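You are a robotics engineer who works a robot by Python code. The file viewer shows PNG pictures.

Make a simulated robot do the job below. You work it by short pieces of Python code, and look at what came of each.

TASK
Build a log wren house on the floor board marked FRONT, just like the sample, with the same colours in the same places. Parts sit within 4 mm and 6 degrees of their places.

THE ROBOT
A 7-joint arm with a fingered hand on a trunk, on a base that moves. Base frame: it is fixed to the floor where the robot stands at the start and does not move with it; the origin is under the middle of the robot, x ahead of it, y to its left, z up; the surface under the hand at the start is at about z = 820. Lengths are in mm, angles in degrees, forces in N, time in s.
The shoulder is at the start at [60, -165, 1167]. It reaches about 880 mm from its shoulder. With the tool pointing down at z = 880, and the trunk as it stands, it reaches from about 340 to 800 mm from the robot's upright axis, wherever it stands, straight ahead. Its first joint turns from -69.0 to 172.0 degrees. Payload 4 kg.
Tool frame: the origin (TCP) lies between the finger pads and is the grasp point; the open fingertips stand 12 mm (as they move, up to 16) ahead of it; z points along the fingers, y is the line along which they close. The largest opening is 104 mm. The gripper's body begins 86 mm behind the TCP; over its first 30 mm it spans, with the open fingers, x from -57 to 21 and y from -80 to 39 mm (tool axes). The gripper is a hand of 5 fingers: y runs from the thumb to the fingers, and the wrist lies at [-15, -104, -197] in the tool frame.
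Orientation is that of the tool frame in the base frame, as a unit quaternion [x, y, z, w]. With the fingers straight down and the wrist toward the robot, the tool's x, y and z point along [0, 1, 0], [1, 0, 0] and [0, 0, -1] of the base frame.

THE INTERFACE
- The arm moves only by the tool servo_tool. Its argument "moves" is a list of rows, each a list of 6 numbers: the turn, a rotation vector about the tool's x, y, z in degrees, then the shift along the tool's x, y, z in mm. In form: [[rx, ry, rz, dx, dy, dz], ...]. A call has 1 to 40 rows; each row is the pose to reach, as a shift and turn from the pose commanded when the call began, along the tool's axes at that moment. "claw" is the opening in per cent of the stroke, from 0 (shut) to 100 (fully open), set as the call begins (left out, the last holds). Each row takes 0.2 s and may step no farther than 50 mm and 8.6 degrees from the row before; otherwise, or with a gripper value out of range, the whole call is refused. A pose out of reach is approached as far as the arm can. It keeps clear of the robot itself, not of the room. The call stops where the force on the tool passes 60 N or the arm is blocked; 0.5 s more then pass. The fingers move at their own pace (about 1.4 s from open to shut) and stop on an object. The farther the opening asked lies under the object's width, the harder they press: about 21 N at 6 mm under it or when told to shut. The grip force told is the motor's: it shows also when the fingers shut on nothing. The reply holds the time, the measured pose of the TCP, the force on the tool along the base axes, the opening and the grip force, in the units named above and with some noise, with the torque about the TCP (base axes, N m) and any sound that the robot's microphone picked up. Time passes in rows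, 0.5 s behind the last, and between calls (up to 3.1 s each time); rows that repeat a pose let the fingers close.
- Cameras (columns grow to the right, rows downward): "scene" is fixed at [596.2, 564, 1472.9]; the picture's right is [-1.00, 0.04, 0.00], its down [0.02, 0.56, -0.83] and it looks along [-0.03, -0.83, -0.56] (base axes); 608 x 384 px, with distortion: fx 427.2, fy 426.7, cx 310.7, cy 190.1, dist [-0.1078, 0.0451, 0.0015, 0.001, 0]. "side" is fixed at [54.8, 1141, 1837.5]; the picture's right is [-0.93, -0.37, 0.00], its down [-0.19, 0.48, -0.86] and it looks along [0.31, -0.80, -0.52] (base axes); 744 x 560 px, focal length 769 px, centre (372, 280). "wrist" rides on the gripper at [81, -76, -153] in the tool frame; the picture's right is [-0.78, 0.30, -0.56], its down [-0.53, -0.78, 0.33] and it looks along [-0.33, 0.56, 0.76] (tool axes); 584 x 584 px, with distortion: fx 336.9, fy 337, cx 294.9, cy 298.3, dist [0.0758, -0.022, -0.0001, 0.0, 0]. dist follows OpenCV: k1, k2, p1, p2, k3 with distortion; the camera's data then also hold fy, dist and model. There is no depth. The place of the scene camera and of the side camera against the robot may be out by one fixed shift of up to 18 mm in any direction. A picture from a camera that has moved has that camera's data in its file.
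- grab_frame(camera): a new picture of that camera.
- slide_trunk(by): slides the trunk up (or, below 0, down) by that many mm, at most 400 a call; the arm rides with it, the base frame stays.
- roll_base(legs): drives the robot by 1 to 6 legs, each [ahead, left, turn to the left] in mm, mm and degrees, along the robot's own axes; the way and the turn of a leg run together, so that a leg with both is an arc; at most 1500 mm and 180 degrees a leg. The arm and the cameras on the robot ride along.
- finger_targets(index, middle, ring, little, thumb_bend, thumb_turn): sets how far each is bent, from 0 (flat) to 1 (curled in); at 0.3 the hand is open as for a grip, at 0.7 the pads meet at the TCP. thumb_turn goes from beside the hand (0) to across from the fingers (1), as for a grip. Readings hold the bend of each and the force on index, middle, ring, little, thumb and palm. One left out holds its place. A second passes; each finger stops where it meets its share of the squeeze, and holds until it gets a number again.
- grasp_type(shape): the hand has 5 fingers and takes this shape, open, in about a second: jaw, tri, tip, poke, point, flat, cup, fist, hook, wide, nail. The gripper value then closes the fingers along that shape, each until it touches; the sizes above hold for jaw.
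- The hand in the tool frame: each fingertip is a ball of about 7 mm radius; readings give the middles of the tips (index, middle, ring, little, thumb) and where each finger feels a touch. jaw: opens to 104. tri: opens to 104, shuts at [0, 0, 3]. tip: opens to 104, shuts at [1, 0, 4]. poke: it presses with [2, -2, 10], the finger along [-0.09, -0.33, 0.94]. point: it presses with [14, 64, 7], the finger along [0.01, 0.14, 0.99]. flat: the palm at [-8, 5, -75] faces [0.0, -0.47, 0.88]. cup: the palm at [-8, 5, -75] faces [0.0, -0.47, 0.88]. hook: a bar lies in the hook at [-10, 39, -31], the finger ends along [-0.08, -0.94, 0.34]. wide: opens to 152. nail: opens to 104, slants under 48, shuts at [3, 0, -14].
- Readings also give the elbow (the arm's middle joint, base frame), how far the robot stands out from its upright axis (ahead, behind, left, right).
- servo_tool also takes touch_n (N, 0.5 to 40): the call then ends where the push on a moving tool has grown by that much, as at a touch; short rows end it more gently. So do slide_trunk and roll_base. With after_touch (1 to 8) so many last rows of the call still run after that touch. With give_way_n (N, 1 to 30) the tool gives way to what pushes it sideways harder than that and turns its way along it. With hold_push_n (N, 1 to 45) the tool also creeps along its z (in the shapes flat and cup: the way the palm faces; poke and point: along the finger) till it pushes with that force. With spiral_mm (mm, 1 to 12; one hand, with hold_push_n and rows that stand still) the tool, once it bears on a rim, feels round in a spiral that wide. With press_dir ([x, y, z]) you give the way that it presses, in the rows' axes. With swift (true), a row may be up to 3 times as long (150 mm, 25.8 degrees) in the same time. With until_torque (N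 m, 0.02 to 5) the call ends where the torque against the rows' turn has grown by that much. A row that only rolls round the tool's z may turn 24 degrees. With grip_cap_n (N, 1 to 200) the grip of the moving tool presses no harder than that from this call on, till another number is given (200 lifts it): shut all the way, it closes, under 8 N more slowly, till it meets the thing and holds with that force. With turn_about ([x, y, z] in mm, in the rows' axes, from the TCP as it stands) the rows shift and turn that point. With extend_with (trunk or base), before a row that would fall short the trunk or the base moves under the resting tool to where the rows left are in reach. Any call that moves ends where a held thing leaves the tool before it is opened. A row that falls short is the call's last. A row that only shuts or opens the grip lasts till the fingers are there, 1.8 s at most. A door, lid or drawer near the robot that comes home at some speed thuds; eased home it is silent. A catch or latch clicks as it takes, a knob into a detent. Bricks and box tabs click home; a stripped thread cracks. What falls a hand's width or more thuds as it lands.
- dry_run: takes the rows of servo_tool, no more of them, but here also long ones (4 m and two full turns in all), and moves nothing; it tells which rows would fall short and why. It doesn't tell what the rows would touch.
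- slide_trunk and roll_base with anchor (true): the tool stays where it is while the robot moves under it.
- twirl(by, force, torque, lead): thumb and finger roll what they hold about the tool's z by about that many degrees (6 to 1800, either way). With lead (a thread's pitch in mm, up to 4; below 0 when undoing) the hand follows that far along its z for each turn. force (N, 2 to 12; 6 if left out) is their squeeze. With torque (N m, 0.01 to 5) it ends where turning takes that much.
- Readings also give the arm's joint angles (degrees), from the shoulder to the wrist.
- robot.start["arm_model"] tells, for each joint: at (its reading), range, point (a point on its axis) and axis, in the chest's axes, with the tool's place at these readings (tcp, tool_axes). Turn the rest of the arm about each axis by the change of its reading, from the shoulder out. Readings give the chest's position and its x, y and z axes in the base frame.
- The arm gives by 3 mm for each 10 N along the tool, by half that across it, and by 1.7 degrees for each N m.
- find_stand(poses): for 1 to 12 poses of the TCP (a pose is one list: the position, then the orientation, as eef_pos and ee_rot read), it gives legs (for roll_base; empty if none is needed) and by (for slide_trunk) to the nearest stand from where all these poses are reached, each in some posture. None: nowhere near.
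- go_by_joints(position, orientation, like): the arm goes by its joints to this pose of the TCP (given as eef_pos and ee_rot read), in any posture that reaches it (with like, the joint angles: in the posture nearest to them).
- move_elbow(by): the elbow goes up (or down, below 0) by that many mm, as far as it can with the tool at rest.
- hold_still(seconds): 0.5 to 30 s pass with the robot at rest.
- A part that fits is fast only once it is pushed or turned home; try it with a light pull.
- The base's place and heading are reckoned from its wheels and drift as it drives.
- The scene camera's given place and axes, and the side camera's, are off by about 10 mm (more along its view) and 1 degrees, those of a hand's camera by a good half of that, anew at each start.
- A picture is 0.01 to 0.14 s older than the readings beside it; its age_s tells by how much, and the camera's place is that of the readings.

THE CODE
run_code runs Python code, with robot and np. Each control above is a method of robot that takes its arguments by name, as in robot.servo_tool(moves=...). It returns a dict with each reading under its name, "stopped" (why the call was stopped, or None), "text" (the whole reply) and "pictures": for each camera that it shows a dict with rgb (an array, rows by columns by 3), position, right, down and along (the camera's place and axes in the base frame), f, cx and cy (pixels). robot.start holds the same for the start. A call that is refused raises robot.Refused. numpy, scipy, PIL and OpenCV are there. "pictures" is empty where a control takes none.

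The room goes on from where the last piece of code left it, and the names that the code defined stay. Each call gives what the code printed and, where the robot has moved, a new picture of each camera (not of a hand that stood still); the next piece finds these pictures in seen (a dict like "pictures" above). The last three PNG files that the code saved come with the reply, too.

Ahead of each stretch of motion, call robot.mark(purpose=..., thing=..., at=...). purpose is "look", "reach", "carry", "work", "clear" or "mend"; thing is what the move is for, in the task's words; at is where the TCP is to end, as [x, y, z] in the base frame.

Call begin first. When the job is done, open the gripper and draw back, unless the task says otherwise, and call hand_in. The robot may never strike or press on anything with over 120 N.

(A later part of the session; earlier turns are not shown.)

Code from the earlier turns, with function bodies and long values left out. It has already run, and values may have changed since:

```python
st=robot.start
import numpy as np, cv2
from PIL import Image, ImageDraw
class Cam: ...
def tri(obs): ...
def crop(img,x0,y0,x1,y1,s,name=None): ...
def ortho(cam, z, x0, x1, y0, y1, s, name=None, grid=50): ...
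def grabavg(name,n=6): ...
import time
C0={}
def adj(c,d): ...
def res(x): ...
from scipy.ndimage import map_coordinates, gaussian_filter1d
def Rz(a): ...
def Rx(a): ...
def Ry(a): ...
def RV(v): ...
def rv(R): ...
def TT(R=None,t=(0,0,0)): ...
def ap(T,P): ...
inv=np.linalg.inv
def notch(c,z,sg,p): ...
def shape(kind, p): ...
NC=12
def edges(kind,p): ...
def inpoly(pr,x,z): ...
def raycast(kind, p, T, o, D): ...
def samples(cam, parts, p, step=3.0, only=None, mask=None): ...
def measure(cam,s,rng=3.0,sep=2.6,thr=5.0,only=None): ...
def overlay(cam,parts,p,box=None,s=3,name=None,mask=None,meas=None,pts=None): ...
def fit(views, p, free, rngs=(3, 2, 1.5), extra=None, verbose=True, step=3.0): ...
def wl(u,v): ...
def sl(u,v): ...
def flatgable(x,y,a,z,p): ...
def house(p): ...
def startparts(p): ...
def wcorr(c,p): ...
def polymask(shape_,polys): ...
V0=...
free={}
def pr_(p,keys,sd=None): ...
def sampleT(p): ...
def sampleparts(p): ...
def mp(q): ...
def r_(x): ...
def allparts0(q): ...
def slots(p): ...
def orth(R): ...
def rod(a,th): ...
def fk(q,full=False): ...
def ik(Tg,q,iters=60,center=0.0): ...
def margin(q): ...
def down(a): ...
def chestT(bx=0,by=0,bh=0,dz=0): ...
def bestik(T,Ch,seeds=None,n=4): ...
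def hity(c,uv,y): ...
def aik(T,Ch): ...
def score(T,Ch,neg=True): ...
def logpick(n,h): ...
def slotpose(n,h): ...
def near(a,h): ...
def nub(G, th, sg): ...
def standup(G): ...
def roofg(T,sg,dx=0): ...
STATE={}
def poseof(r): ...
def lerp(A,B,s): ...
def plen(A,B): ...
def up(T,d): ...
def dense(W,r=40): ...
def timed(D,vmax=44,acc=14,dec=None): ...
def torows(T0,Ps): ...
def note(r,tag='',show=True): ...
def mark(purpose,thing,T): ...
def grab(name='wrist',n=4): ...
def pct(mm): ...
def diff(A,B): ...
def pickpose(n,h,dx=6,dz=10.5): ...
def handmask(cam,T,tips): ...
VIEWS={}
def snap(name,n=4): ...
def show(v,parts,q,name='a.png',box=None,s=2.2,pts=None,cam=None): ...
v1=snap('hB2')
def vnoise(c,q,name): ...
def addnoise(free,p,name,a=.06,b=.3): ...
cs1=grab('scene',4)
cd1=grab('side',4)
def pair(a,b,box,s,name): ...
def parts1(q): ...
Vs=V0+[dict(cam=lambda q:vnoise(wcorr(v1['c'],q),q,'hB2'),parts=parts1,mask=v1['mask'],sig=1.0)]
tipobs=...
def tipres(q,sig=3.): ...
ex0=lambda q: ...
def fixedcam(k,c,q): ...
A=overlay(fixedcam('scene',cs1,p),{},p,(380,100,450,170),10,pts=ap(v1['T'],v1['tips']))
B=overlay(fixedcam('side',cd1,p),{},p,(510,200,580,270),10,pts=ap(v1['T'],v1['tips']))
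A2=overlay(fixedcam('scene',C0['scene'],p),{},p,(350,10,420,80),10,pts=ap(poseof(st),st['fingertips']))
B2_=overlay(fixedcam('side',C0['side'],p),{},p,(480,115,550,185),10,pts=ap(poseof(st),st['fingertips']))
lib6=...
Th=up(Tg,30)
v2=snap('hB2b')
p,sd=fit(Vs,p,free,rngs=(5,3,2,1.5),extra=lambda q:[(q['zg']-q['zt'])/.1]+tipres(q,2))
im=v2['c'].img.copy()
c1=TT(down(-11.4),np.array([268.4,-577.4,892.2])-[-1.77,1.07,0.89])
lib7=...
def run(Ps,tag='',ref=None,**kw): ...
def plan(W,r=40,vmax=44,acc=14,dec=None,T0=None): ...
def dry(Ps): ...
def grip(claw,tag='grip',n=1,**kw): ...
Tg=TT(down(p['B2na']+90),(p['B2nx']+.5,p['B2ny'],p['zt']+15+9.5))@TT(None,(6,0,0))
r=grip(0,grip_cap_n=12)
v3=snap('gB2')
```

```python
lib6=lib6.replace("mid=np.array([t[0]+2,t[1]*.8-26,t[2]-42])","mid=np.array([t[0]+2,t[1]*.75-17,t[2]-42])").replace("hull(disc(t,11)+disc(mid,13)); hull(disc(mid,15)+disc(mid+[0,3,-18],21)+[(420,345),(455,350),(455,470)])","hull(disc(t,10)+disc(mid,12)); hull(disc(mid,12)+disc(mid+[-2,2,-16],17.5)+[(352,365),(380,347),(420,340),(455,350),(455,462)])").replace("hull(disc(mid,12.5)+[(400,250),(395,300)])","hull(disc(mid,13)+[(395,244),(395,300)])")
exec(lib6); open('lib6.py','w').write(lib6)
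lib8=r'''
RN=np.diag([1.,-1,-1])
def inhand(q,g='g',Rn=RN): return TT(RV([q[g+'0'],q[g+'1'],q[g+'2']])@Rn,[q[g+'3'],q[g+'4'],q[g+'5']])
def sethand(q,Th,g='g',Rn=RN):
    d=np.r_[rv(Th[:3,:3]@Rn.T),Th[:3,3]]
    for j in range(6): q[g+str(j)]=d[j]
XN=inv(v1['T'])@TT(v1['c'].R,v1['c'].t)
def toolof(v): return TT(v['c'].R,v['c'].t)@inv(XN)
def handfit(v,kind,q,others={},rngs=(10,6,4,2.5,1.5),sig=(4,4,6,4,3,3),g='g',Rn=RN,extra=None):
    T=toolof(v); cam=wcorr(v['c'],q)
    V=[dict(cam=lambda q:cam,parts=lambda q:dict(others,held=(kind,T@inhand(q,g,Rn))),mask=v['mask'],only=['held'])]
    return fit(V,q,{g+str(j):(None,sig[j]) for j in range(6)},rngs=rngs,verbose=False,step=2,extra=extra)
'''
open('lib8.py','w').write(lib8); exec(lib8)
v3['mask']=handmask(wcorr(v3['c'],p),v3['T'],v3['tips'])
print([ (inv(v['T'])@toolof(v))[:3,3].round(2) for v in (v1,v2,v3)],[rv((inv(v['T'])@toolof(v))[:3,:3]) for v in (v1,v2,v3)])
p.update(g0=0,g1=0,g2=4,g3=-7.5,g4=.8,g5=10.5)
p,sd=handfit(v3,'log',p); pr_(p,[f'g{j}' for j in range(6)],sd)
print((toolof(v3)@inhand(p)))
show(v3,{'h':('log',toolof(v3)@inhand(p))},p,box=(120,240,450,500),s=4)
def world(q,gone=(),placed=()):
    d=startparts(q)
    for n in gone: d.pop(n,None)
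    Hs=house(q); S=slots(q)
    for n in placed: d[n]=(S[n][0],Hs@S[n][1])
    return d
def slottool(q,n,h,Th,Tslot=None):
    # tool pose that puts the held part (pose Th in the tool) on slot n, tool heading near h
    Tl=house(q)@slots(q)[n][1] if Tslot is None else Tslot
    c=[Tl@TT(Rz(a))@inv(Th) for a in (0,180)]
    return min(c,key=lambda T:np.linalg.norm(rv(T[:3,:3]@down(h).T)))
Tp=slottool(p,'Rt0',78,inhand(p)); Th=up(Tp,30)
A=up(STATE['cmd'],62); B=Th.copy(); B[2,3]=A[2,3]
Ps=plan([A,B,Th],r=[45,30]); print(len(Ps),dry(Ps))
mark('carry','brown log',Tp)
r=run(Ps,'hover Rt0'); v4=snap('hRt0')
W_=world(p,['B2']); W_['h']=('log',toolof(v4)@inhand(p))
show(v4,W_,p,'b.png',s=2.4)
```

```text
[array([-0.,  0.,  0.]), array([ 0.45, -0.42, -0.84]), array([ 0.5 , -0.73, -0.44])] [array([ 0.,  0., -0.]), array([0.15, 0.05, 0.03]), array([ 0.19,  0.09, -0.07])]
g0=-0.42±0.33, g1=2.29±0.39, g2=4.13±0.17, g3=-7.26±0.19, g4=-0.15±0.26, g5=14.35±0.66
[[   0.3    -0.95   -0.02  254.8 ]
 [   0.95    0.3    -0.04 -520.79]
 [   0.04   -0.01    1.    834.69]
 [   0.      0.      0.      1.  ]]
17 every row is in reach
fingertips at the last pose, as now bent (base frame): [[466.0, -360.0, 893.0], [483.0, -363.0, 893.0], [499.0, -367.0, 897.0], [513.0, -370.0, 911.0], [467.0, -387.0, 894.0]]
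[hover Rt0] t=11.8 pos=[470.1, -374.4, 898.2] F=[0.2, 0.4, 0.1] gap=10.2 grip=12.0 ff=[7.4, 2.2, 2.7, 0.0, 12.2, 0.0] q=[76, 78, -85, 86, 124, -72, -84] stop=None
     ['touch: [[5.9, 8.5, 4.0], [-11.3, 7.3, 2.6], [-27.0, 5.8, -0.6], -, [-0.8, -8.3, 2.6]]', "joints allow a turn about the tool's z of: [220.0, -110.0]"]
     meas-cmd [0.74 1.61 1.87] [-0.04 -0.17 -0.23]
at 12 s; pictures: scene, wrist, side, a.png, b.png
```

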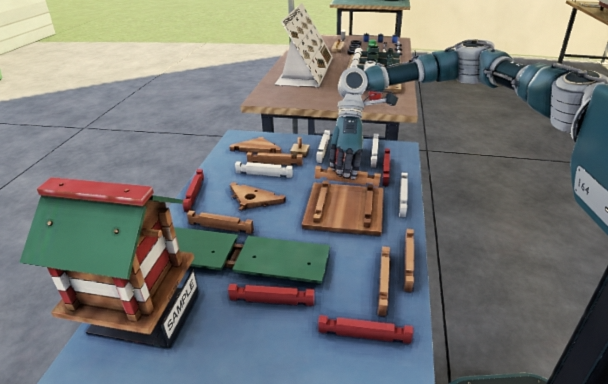

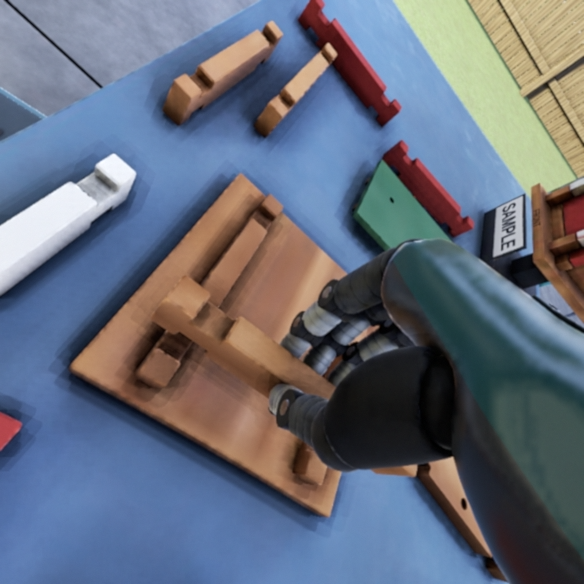

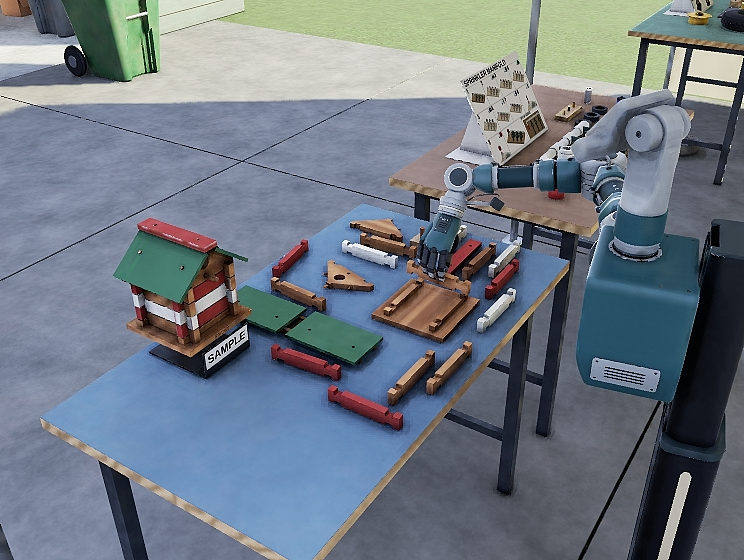

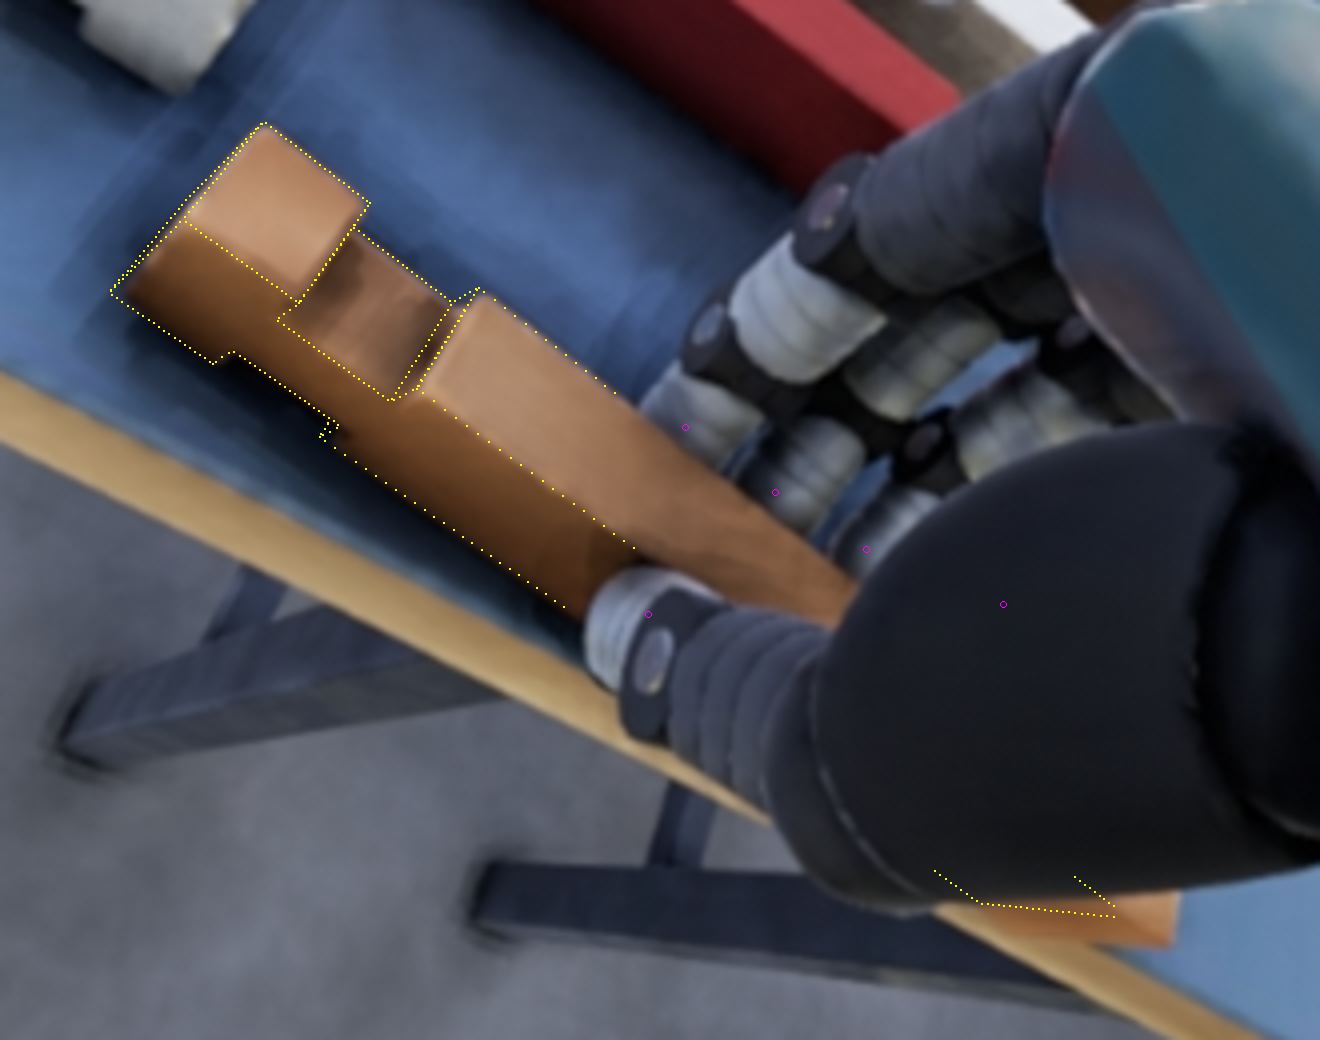

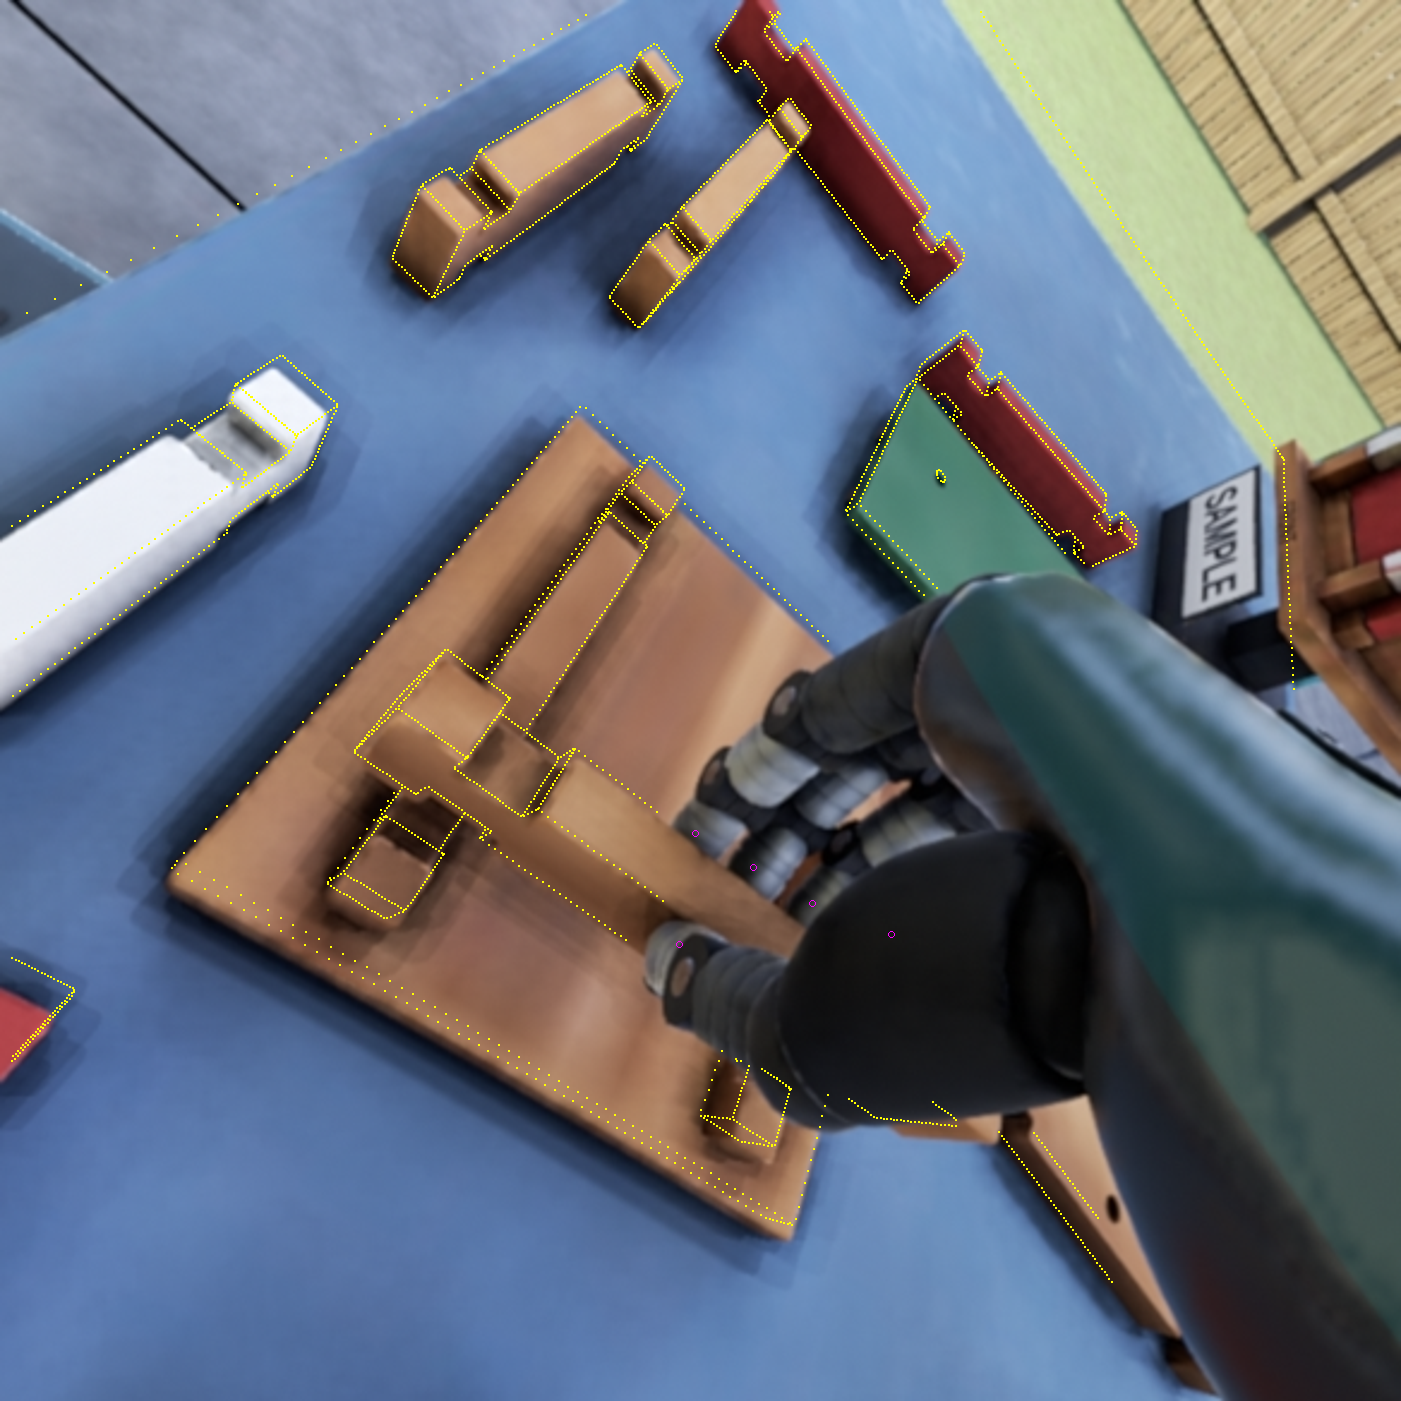

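```python
def wview(name,parts,only=None,sig=1.0):
    v=VIEWS[name]; addnoise(free,p,name,.08,.4)
    return dict(cam=lambda q:vnoise(wcorr(v['c'],q),q,name),parts=parts,mask=v['mask'],only=only,sig=sig,name=name)
def heldparts(name,gone,placed,kind='log',g='g'):
    v=VIEWS[name]
    def f(q):
        d=world(q,gone,placed); c=vnoise(wcorr(v['c'],q),q,name); c0=wcorr(v['c'],q)
        d['held']=(kind,TT(c.R,c.t)@inv(TT(c0.R,c0.t))@toolof(v)@inhand(q,g)); return d
    return f
for v in (v1,v2,v3,v4): v['mask']=handmask(wcorr(v['c'],p),v['T'],v['tips'])
p.update(g0=0,g1=0,g2=4.5,g3=-7.5,g4=0.5,g5=10.5)
notheld=[k for k in world(p)]
Vs=V0+[wview('hB2',parts1),wview('hB2b',parts1),wview('gB2',heldparts('gB2',['B2'],[]),notheld),wview('hRt0',heldparts('hRt0',['B2'],[]),notheld)]
p['wrist4']-=2.5; 
t=time.time()
p,sd=fit(Vs,p,free,rngs=(9,7,5,3,2,1.5),extra=lambda q:[(q['zg']-q['zt'])/.1]+tipres(q,4)); print(time.time()-t)
pr_(p,['zt','fT','B2nx','B2ny','B2na','hx','hy','ha']+[f'wrist{j}' for j in range(6)],sd)
for n in ['hB2','hB2b','gB2','hRt0']: pr_(p,[f'{n}_{j}' for j in range(6)])
print(np.array(tipres(p,1)))
overlay(Vs[-1]['cam'](p),Vs[-1]['parts'](p),p,(0,0,500,540),3,'a.png',mask=v4['mask'])
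```

```text
rng 9 n 14674 med 0.31
rng 7 n 15048 med 0.252
rng 5 n 15029 med 0.237
rng 3 n 14929 med 0.223
rng 2 n 14799 med 0.217
rng 1.5 n 14618 med 0.212
20.350770235061646
zt=820.70±1.05, fT=13.33±0.10, B2nx=257.81±0.43, B2ny=-524.27±0.33, B2na=-103.20±0.13, hx=491.05±0.36, hy=-320.33±0.49, ha=-11.39±0.13, wrist0=0.33±0.08, wrist1=0.00±0.05, wrist2=-0.79±0.09, wrist3=1.49±0.61, wrist4=-3.74±0.43, wrist5=8.13±0.89
hB2_0=0.17, hB2_1=-0.00, hB2_2=0.01, hB2_3=0.41, hB2_4=0.96, hB2_5=-0.06
hB2b_0=0.07, hB2b_1=-0.00, hB2b_2=-0.09, hB2b_3=-0.72, hB2b_4=0.07, hB2b_5=0.19
gB2_0=0.06, gB2_1=-0.01, gB2_2=-0.13, gB2_3=0.54, gB2_4=-0.11, gB2_5=-0.26
hRt0_0=0.02, hRt0_1=0.04, hRt0_2=-0.01, hRt0_3=-0.08, hRt0_4=0.37, hRt0_5=-0.00
[-1.2   2.03 -1.28  1.58 -0.67  1.5  -0.91 -1.21 -2.34 -1.07 -1.78 -0.81 -3.79  0.49]
at 12 s; pictures: a.png
```

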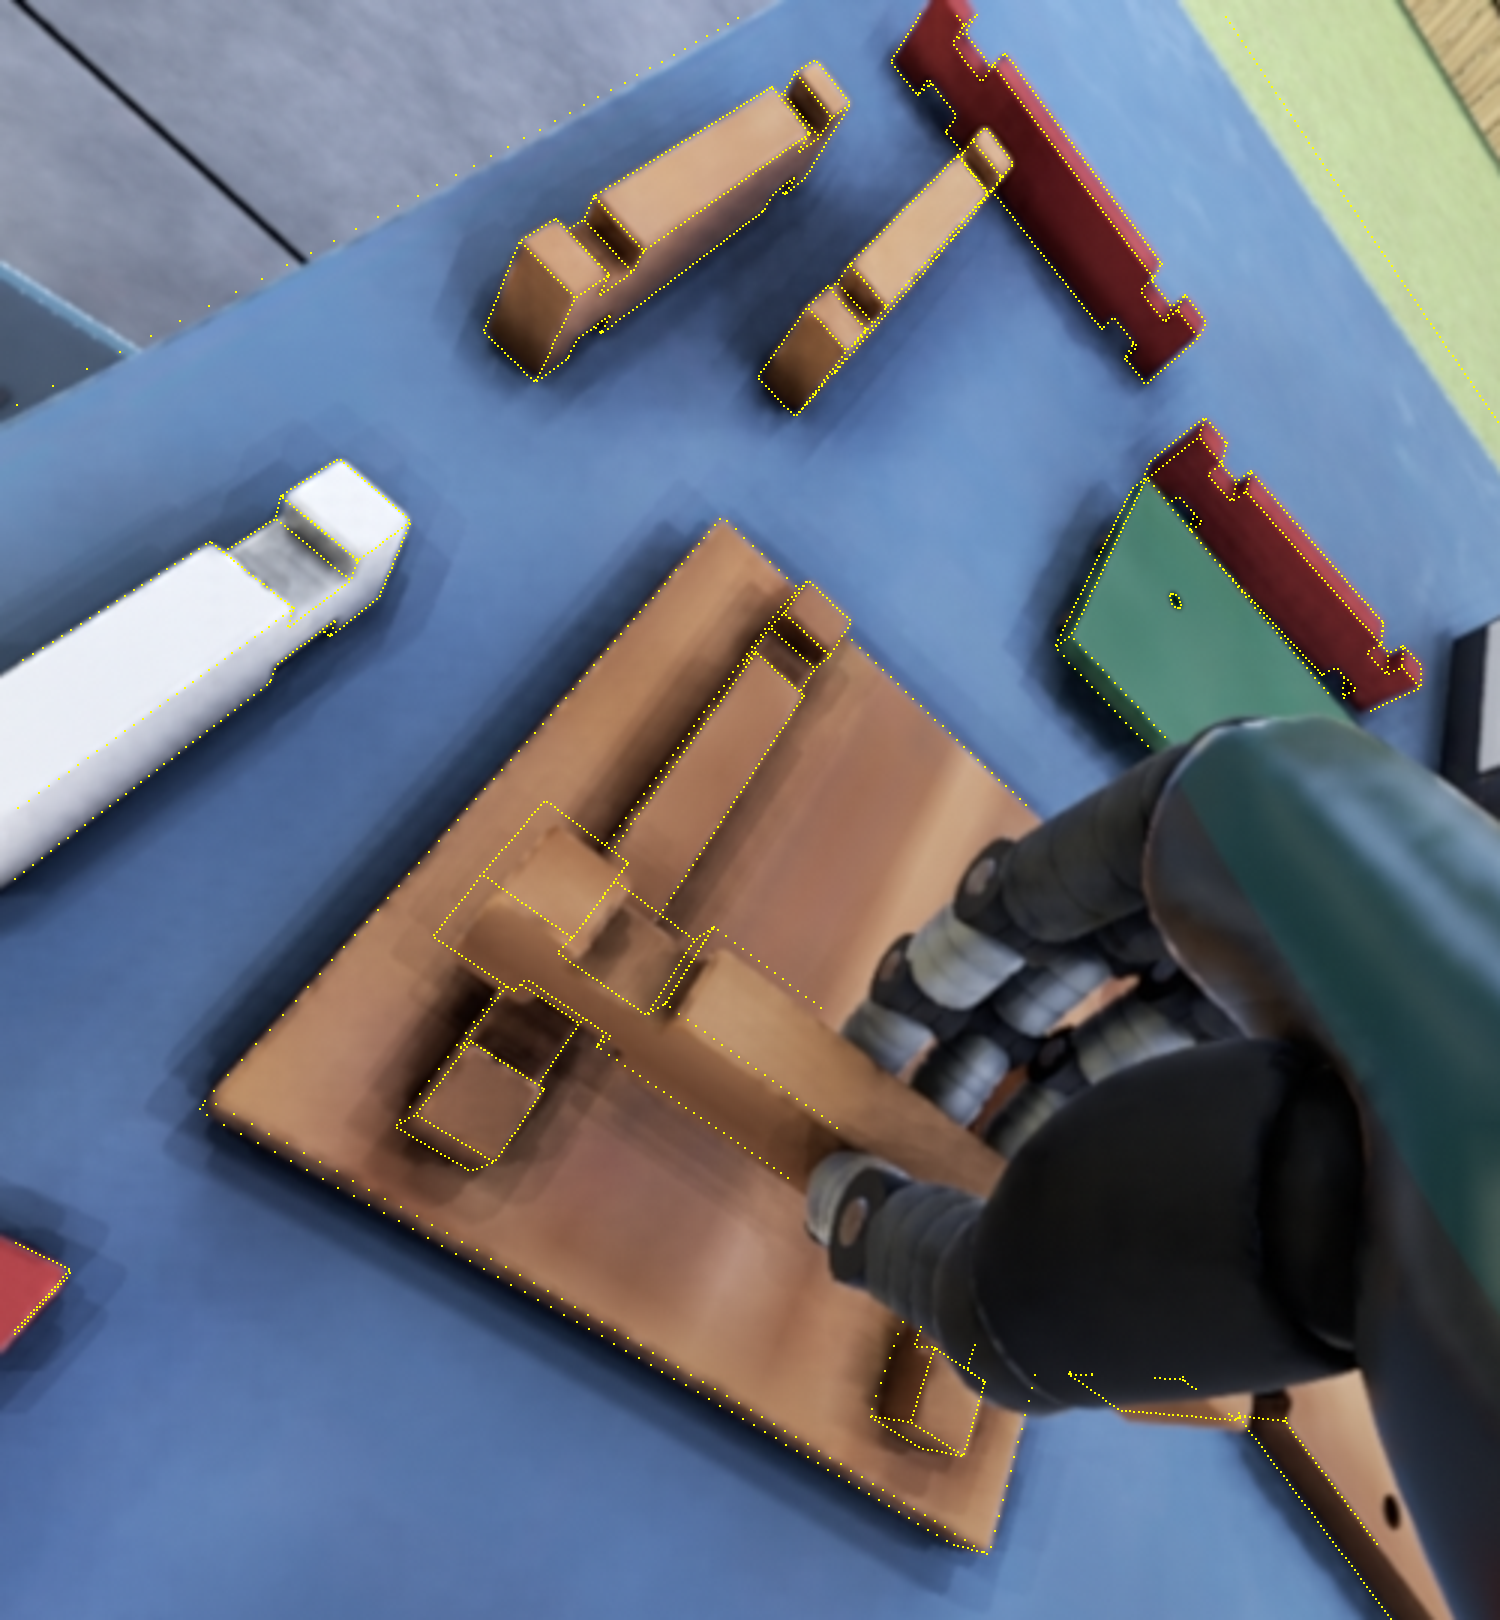

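```python
def ontable(v,g='g',zc=None,s=(.5,.3,1.)):
    T=toolof(v)
    def f(q):
        M=T@inhand(q,g); z=(q['zt']+15) if zc is None else zc
        return [(M[2,3]-z)/s[0],np.degrees(M[2,0])/s[1],np.degrees(M[2,1])/s[2]]
    return f
gm=polymask((584,584),[[(277,341),(289,328),(300,311),(320,278),(336,269),(384,252),(404,237),(441,234),(584,320),(584,584),(478,584),(460,510),(450,459),(412,463),(345,470),(319,458),(309,446),(273,426),(264,400),(270,382),(285,378),(303,387),(325,393),(332,384),(326,382),(298,359)]])
v3['mask']=gm; v4['mask']=gm
p.update(g0=0,g1=0,g2=4.5,g3=-8,g4=-0.7,g5=12.9)
p,sd=handfit(v3,'log',p,extra=ontable(v3),rngs=(7,5,3,2,1.5)); pr_(p,[f'g{j}' for j in range(6)],sd)
A=show(v3,{'h':('log',toolof(v3)@inhand(p))},p,None,box=(130,250,450,500),s=4)
q,sd=handfit(v3,'log',p,rngs=(2,1.5)); pr_(q,[f'g{j}' for j in range(6)],sd)
q,sd=handfit(v4,'log',p,rngs=(5,3,2,1.5),sig=(1.5,1.5,1.5,1,1,1)); pr_(q,[f'g{j}' for j in range(6)],sd)
B=show(v4,{'h':('log',toolof(v4)@inhand(q))},q,None,box=(130,250,450,500),s=4)
A.save('a.png'); B.save('b.png')
crop(np.clip((v4['c'].img-v3['c'].img)*1.5+128,0,255),130,250,450,500,4,'c.png')
```

```text
g0=-0.59±0.27, g1=-0.10±0.20, g2=5.44±0.11, g3=-9.78±0.11, g4=0.57±0.15, g5=13.23±0.33
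g0=-0.49±0.29, g1=-0.70±0.23, g2=5.50±0.13, g3=-9.92±0.14, g4=0.50±0.17, g5=12.66±0.38
g0=-0.05±0.33, g1=-1.60±0.25, g2=4.82±0.11, g3=-11.08±0.16, g4=0.28±0.18, g5=13.12±0.42
at 12 s; pictures: a.png, b.png, c.png
```

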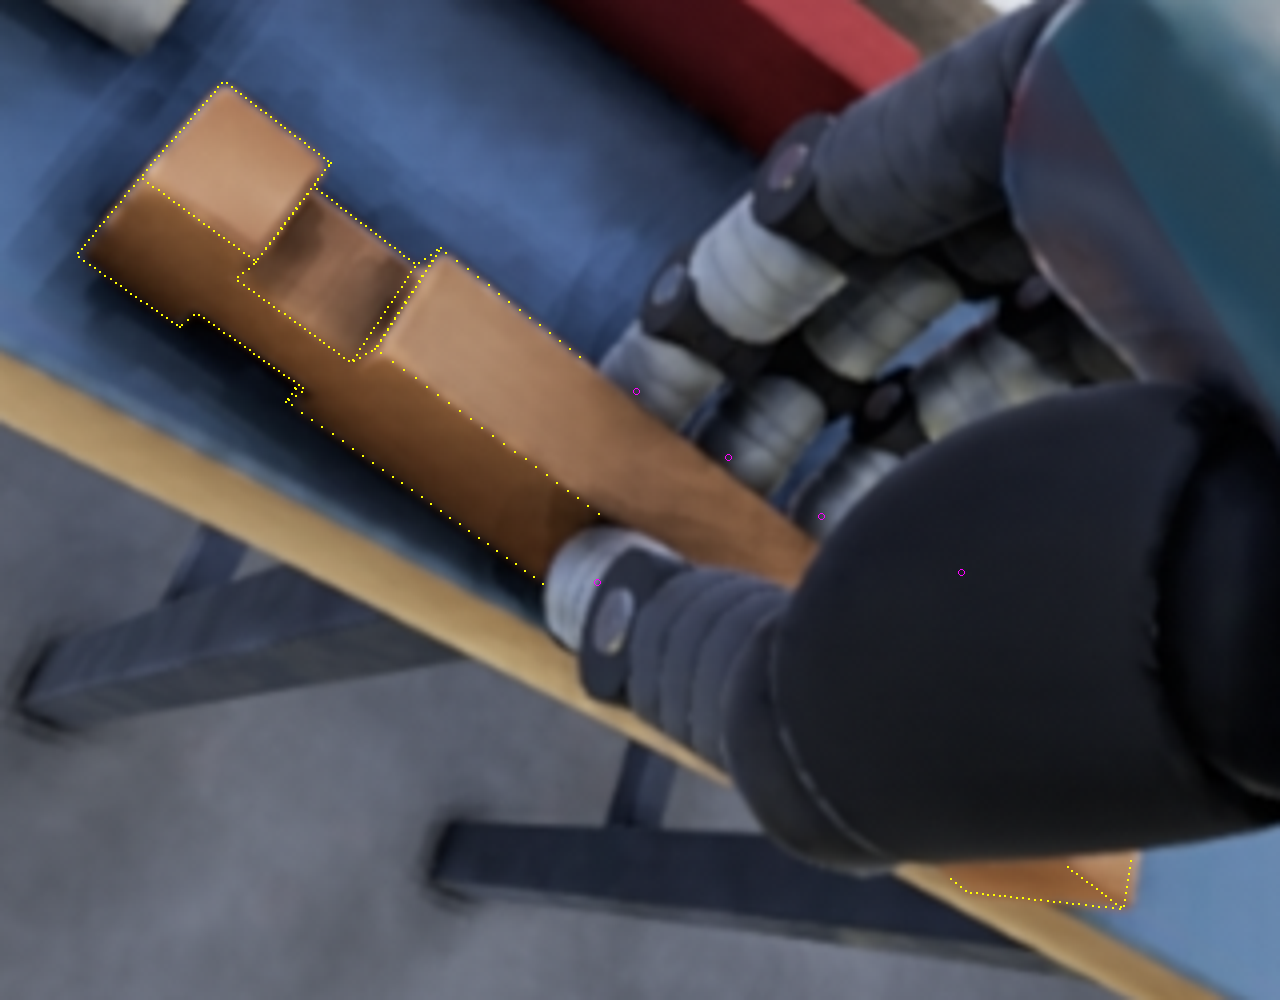

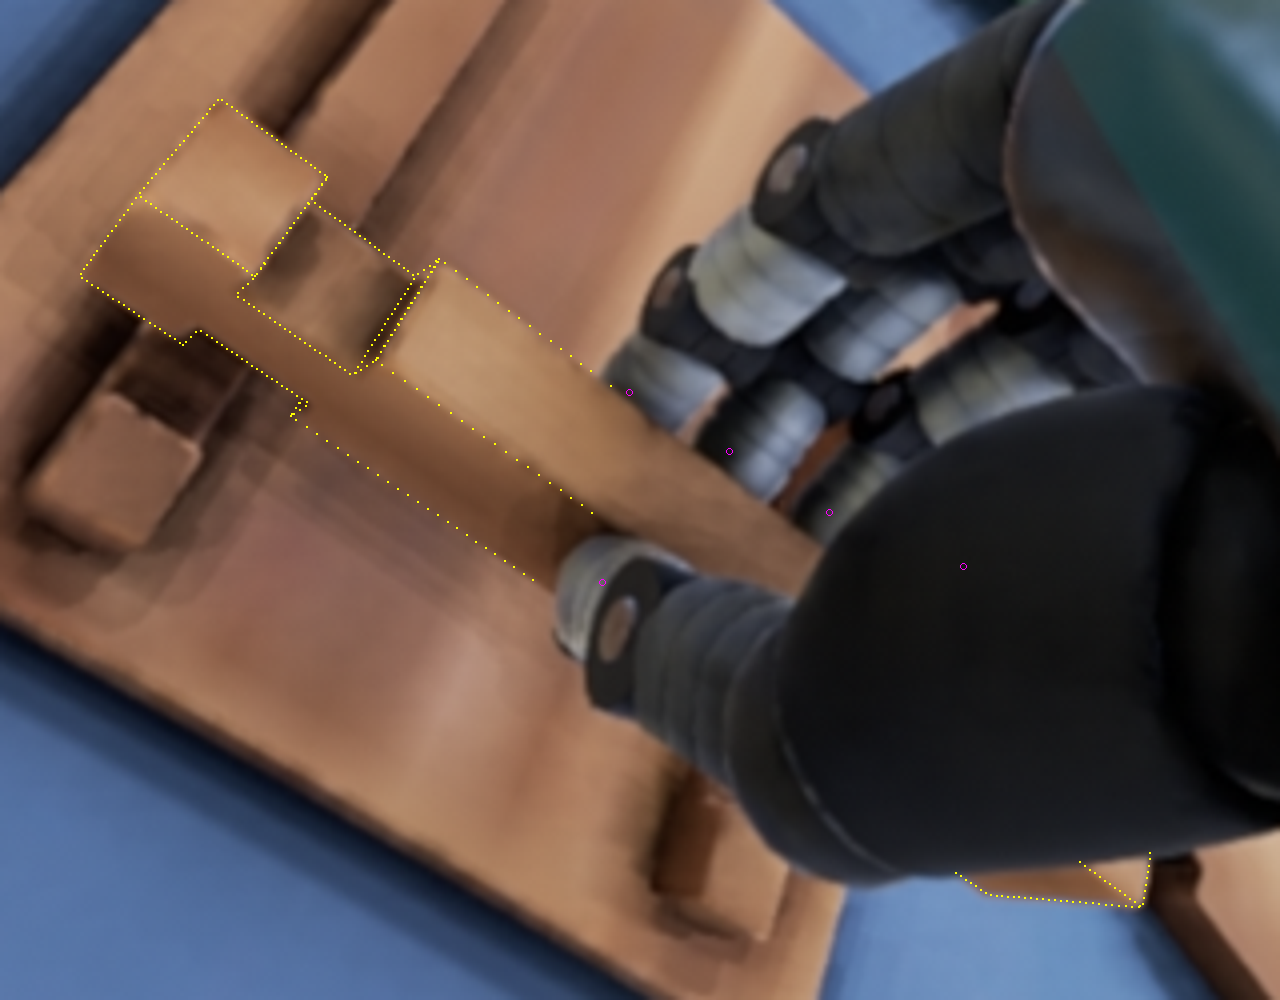

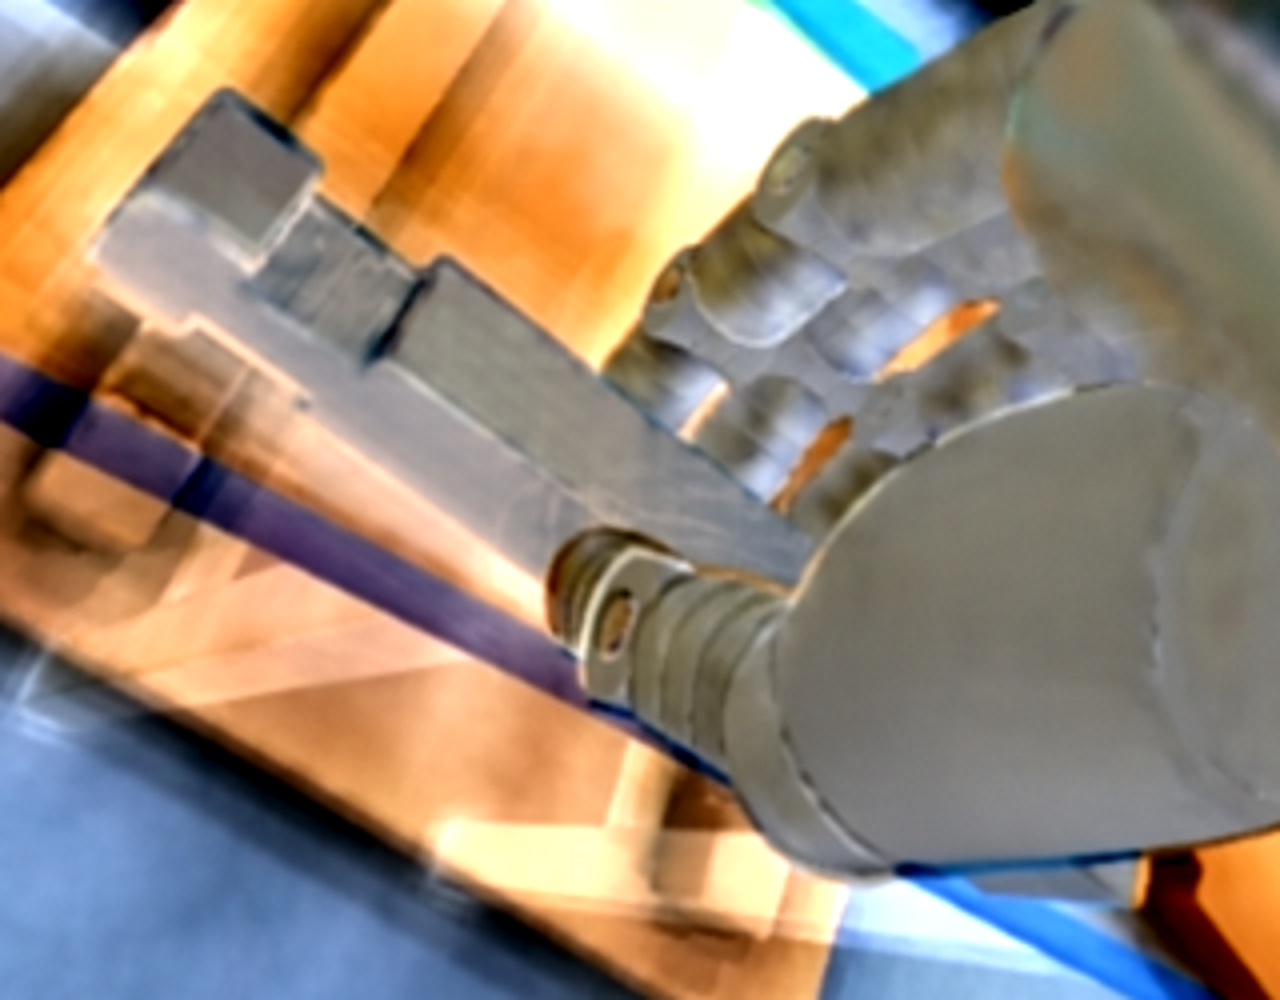

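```python
lib9=r'''
def notch(c,z,sg,p):
    w=p['nw']/2; d=p['nd']; return [(c-w,z),(c-w,z+sg*d),(c+w,z+sg*d),(c+w,z)]
BV=dict(log='bv',sill='bv',floor='bvf',cap='bvc',roof='bvr',gable='bvg',gableF='bvg',block='bvf',table='bvt')
def enormals(kind,p):
    pr,t,circ,_=shape(kind,p); n=len(pr); e=np.roll(pr,-1,0)-pr; e/=np.linalg.norm(e,axis=1)[:,None]
    N=np.c_[e[:,1],np.zeros(n),-e[:,0]]; ep=np.roll(e,1,0); cv=(ep[:,0]*e[:,1]-ep[:,1]*e[:,0])>0.1
    Y=np.tile([0,1.,0],(n,1)); k=len(circ)*NC
    return np.r_[-Y,Y,np.roll(N,1,0),np.zeros((k,3))],np.r_[N,N,N,np.zeros((k,3))],np.r_[np.ones(2*n,bool),cv,np.zeros(k,bool)]
def bevel(kind,p,T,cam,ei,P):
    n1,n2,cv=[a[ei] for a in enormals(kind,p)]
    v=(cam.t-P)@T[:3,:3]; v/=np.linalg.norm(v,axis=1)[:,None]
    a=(n1*v).sum(1); b=(n2*v).sum(1); sil=a*b<0
    m=np.where(sil[:,None],n1*abs(b)[:,None]+n2*abs(a)[:,None],n1+n2); m/=np.maximum(np.linalg.norm(m,axis=1),1e-9)[:,None]
    return np.where(cv[:,None],m-(n1+n2)/(1+(n1*n2).sum(1))[:,None],0),sil
def fit(views,p,free,rngs=(3,2,1.5),extra=None,verbose=True,step=3.0):
    p=dict(p); keys=list(free); mu=np.array([p[k] if free[k][0] is None else free[k][0] for k in keys],float); sg=np.array([free[k][1] for k in keys],float)
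    for rng in rngs:
        Ms=[]
        for v in views:
            c=v['cam'](p); prt=v['parts'](p); s=samples(c,prt,p,step=step,mask=v.get('mask'))
            if s is None or len(s['uv'])==0: Ms.append(None); continue
            nb={nm:3*len(shape(k,p)[0]) for nm,(k,T) in prt.items()}; s['circ']=s['ei']>=np.array([nb[a] for a in s['nm']])
            only=[k for k in (v.get('only') or prt) if k!='table']
            m=measure(c,s,rng=rng,only=only,sep=v.get('sep',2.6),thr=v.get('thr',4.))
            if m is not None and len(m['nm']):
                m['grp']={a:np.where(m['nm']==a)[0] for a in set(m['nm'])}; m['bo']=np.zeros((len(m['f']),3))
                for a,ii in m['grp'].items():
                    k,T=prt[a]; e=edges(k,p)[m['ei'][ii]]; P=ap(T,e[:,0]+m['f'][ii,None]*(e[:,1]-e[:,0]))
                    m['bo'][ii],sil=bevel(k,p,T,c,m['ei'][ii],P)
                    d=np.linalg.norm(P-c.t,axis=1)
                    m['w'][ii]*=np.where(sil,1,.6)*v.get('wt',{}).get(a,1.)
                g=np.asarray(c.img,np.float32).mean(2)
                La,Lb=[map_coordinates(g,(m['tgt']+s_*2*m['n']).T[::-1],order=1,mode='nearest') for s_ in(1,-1)]
                m['con']=(La-Lb)/(La+Lb+10)
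            else: m=None
            Ms.append(m)
        def vres(v,m,q,ec):
            c=v['cam'](q); prt=v['parts'](q); P=np.zeros((len(m['f']),3))
            for a,ii in m['grp'].items():
                k,T=prt[a]
                if k not in ec: ec[k]=edges(k,q)
                e=ec[k][m['ei'][ii]]; P[ii]=ap(T,e[:,0]+m['f'][ii,None]*(e[:,1]-e[:,0])+q[BV[k]]*m['bo'][ii])
            return ((c.proj(P)-m['tgt'])*m['n']).sum(1)+q[v.get('gb','gb')]*m['con']
        def allres(x):
            q=dict(p); q.update(zip(keys,x)); ec={}
            r=[vres(v,m,q,ec) for v,m in zip(views,Ms) if m is not None]
            return np.concatenate(r+[np.zeros(0)]),(np.asarray(extra(q),float) if extra else np.zeros(0))
        W=np.concatenate([m['w']/v.get('sig',1.0) for v,m in zip(views,Ms) if m is not None]+[np.zeros(0)])
        x=np.array([p[k] for k in keys],float); r,e=allres(x)
        J=np.zeros((len(r),len(x))); Je=np.zeros((len(e),len(x)))
        for i in range(len(x)):
            y=x.copy(); y[i]+=.01; r2,e2=allres(y); J[:,i]=(r2-r)/.01; Je[:,i]=(e2-e)/.01
        dx=np.zeros(len(x))
        for it in range(8):
            rr=r+J@dx; w=W/np.sqrt(1+(rr/max(.35,rng*(.5 if it<3 else .25)))**2)
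            A=(J*w[:,None]**2).T@J+Je.T@Je+np.diag(1/sg**2); b=-(J*w[:,None]**2).T@r-Je.T@e-(x-mu)/sg**2
            dx=np.linalg.solve(A,b)
        p.update(zip(keys,x+dx)); rr=r+J@dx
        if verbose: print('rng',rng,'n',len(r),'med',round(float(np.median(abs(rr))),3) if len(r) else None)
    sd=dict(zip(keys,np.sqrt(np.diag(inv(A))))); sd['n']=len(r); sd['med']=float(np.median(abs(rr))) if len(r) else 9; sd['inl']=int((abs(rr)<.7).sum())
    return p,sd
'''
open('lib9.py','w').write(lib9); exec(lib9)
p.update(bv=1.,bvf=1.,bvc=1.,bvr=.5,bvg=.3,bvt=0,gb=0.,gb1=0.,gb2=0.)
V0[0]['gb']='gb1'; V0[1]['gb']='gb2'
for k in 'bv bvf bvc bvr bvg gb gb1 gb2 L W H nw nd sH S fL fW'.split(): free[k]=(None,1)
for k in 'tbx tby tba tL tW tT'.split(): free.pop(k,None)
p.update({k:q[k] for k in q if k[0]=='g' and k[1:].isdigit()})
for j in range(6): p[f'f{j}']=p[f'g{j}']
p.update(f0=-.5,f1=-.1,f2=5.44,f3=-9.8,f4=.57,f5=13.2)
for j in range(6): free[f'f{j}']=(None,3); free[f'g{j}']=(None,3)
Vs=V0+[wview('hB2',parts1),wview('hB2b',parts1),wview('gB2',heldparts('gB2',['B2'],[],g='f')),wview('hRt0',heldparts('hRt0',['B2'],[]))]
t=time.time()
p,sd=fit(Vs,p,free,rngs=(3,2,2,1.5),extra=lambda q:[(q['zg']-q['zt'])/.1,(q['S']-120)/.05]+tipres(q,5)); print(time.time()-t)
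pr_(p,'bv bvf bvc bvr bvg gb gb1 gb2 L W H nw nd sH S fL fW fT zt hx hy ha'.split()+[f'wrist{j}' for j in range(6)],sd)
for n in ['hB2_','hB2b_','gB2_','hRt0_','f','g']: pr_(p,[f'{n}{j}' for j in range(6)])
print(Vs[-2]['parts'](p)['held'][1])
```

```text
rng 3 n 12627 med 0.2
rng 2 n 12875 med 0.192
rng 2 n 12829 med 0.191
rng 1.5 n 12718 med 0.183
12.853456735610962
bv=0.55±0.16, bvf=0.04±0.33, bvc=0.56±0.22, bvr=0.58±0.27, bvg=0.30±0.40, gb=-0.52±0.06, gb1=-0.09±0.11, gb2=-0.03±0.09, L=167.64±0.14, W=15.79±0.08, H=30.18±0.12, nw=17.26±0.11, nd=7.58±0.07, sH=15.75±0.18, S=120.00±0.05, fL=190.04±0.22, fW=189.73±0.27, fT=12.73±0.18, zt=820.49±1.03, hx=491.24±0.39, hy=-320.40±0.52, ha=-11.47±0.14, wrist0=0.27±0.08, wrist1=0.03±0.05, wrist2=-0.74±0.10, wrist3=0.99±0.63, wrist4=-3.84±0.44, wrist5=8.62±0.86
hB2_0=0.15, hB2_1=-0.02, hB2_2=0.04, hB2_3=0.48, hB2_4=0.85, hB2_5=-0.17
hB2b_0=0.04, hB2b_1=-0.01, hB2b_2=-0.07, hB2b_3=-0.62, hB2b_4=0.13, hB2b_5=0.21
gB2_0=0.07, gB2_1=-0.03, gB2_2=-0.12, gB2_3=0.46, gB2_4=-0.17, gB2_5=-0.07
hRt0_0=0.04, hRt0_1=0.02, hRt0_2=-0.02, hRt0_3=-0.06, hRt0_4=0.20, hRt0_5=-0.07
f0=-0.76, f1=-0.24, f2=5.46, f3=-9.38, f4=-0.16, f5=12.00
g0=0.57, g1=-1.24, g2=4.86, g3=-10.73, g4=-0.19, g5=12.97
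[[   0.32   -0.95   -0.01  254.65]
 [   0.95    0.32    0.01 -522.94]
 [  -0.     -0.01    1.    836.89]
 [   0.      0.      0.      1.  ]]
at 12 s; pictures: none, as the robot has not moved
```

```python
lib10=r'''
slots0=slots if 'slots0' not in globals() else slots0
def slots(q):
    d=slots0(q)
    for n in d:
        if n+'_x' in q:
            k,T=d[n]; T=T.copy(); T[:3,:3]=RV([q.get(n+'_r',0),q.get(n+'_p',0),q[n+'_a']])@T[:3,:3]; T[:3,3]+=[q[n+'_x'],q[n+'_y'],q[n+'_z']]; d[n]=(k,T)
    return d
GONE=[]; PLACED=[]
def supports(n):
    if n in('GF','GB'): return ['L3','Rt3']
    i=int(n[-1])
    if n[0] in 'LR': return ['sillF','sillB'] if i==0 else [f'F{i-1}',f'K{i-1}']
    return [f'L{i}',f'Rt{i}']
def target(q,n):
    # house-frame pose of slot n from the notches of the two logs it rests on
    S=slots(q); T=slots0(q)[n][1].copy(); N=[]
    for s in supports(n):
        c=[ap(S[s][1],(a,0,0)) for a in(-60,60)]; N.append(min(c,key=lambda P:np.linalg.norm((P-T[:3,3])[:2])))
    d=N[1]-N[0]; d*=np.sign(d@T[:3,0]); a=np.degrees(np.arctan2(T[0,0]*d[1]-T[1,0]*d[0],T[:2,0]@d[:2]))
    T[:3,:3]=Rz(a)@T[:3,:3]; T[:2,3]=((N[0]+N[1])/2)[:2]; return T
def setslot(q,n,M):
    T=slots0(q)[n][1]
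    M=min([M,M@TT(Rz(180))],key=lambda A:np.linalg.norm(rv(A[:3,:3]@T[:3,:3].T)))
    q[n+'_a']=rv(M[:3,:3]@T[:3,:3].T)[2]; q[n+'_x'],q[n+'_y'],q[n+'_z']=M[:3,3]-T[:3,3]
def camT(c): return TT(c.R,c.t)
def placefit(name,n,kind='log',rngs=(5,3,2,1.5),gs=(1.,1.,1.,1.,.7,.7),hs=(1,1,.4),fitsup=True,Rn=RN,vs=(.1,.6),extra=None):
    global p
    v=VIEWS[name]; fr={}; addnoise(fr,p,name,*vs)
    for j in range(6): fr[f'g{j}']=(None,gs[j])
    for k,s in zip('xya',hs): fr['h'+k]=(None,s)
    if fitsup:
        for s in supports(n):
            if s+'_x' in p:
                for k,sg in zip('xyaz',(.35,.35,.25,.3)): fr[f'{s}_{k}']=(None,sg)
    c0=wcorr(v['c'],p); X=inv(camT(c0))@toolof(v); cam=lambda q:vnoise(c0,q,name)
    tool=lambda q:camT(cam(q))@X
    def parts(q):
        d=world(q,GONE,PLACED); d['held']=(kind,tool(q)@inhand(q,'g',Rn)); return d
    p,sd=fit([dict(cam=cam,parts=parts,mask=v['mask'])],p,fr,rngs=rngs,verbose=False,step=2.5,extra=extra)
    v.update(cam=cam(p),parts=parts(p),tool=tool(p))
    M=inv(house(p))@v['parts']['held'][1]; Tt=target(p,n) if fitsup else slots(p)[n][1]
    if kind in('log','gable','cap'): Tt=min([Tt,Tt@TT(Rz(180))],key=lambda A:np.linalg.norm(rv(A[:3,:3]@M[:3,:3].T)))
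    v.update(M=M,Tt=Tt)
    print(f' fit {name}: med {sd["med"]:.2f} n {sd["n"]}; g',np.array([p[f"g{j}"] for j in range(6)]),'house',np.array([p['hx'],p['hy'],p['ha']]),'view',np.array([p[f'{name}_{j}'] for j in range(6)]))
    print('   part - target (house frame): pos',M[:3,3]-Tt[:3,3],'rot',rv(M[:3,:3]@Tt[:3,:3].T))
    return v
def goal(v,dz=0,off=(0,0,0)):
    # commanded pose that brings the held part to its target, dz above it
    Tw=house(p)@up(v['Tt'],np.array(off,float)+[0,0,dz]); Tl=v['parts']['held'][1]
    return STATE['cmd']@inv(v['tool'])@Tw@inv(Tl)@v['tool']
def shw(v,name='a.png',box=None,s=2.4): return overlay(v['cam'],v['parts'],p,box,s,name,mask=v['mask'])
'''
open('lib10.py','w').write(lib10); exec(lib10)
GONE.append('B2'); p['zg']=p['zt']
v=placefit('hRt0','Rt0')
G_=goal(v,19)
r=run(plan([G_],acc=8),'low Rt0'); snap('lRt0')['mask']=gm
v=placefit('lRt0','Rt0'); shw(v,box=(40,170,450,540),s=3.4)
```

```text
fit hRt0: med 0.18 n 1667; g [  0.52  -1.21   4.85 -10.73  -0.22  12.93] house [ 491.26 -320.53  -11.47] view [ 0.04  0.02 -0.02 -0.06  0.1  -0.03]
   part - target (house frame): pos [ 1.67  2.7  35.56] rot [-0.86 -3.53 -1.05]
[low Rt0] t=12.9 pos=[467.7, -378.1, 882.0] F=[-0.7, 0.2, -0.6] gap=10.3 grip=11.7 ff=[7.3, 1.7, 2.6, 0.0, 11.7, 0.1] q=[74, 76, -86, 81, 126, -75, -87] stop=None
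     ['touch: [[5.0, 9.1, 4.0], [-11.0, 6.5, 2.8], [-26.7, 6.2, 0.1], -, [-0.2, -7.9, 3.3]]', "joints allow a turn about the tool's z of: [220.0, -110.0]"]
     meas-cmd [-0.22  0.77  1.57] [ 0.12 -0.01 -0.26]
 fit lRt0: med 0.20 n 1659; g [  0.44  -0.97   4.55 -10.61  -0.18  12.96] house [ 491.37 -320.46  -11.44] view [-0.02  0.07 -0.09 -0.32 -0.   -0.61]
   part - target (house frame): pos [-0.98 -0.34 18.31] rot [0.23 0.32 0.33]
at 13 s; pictures: scene, wrist, side, a.png
```

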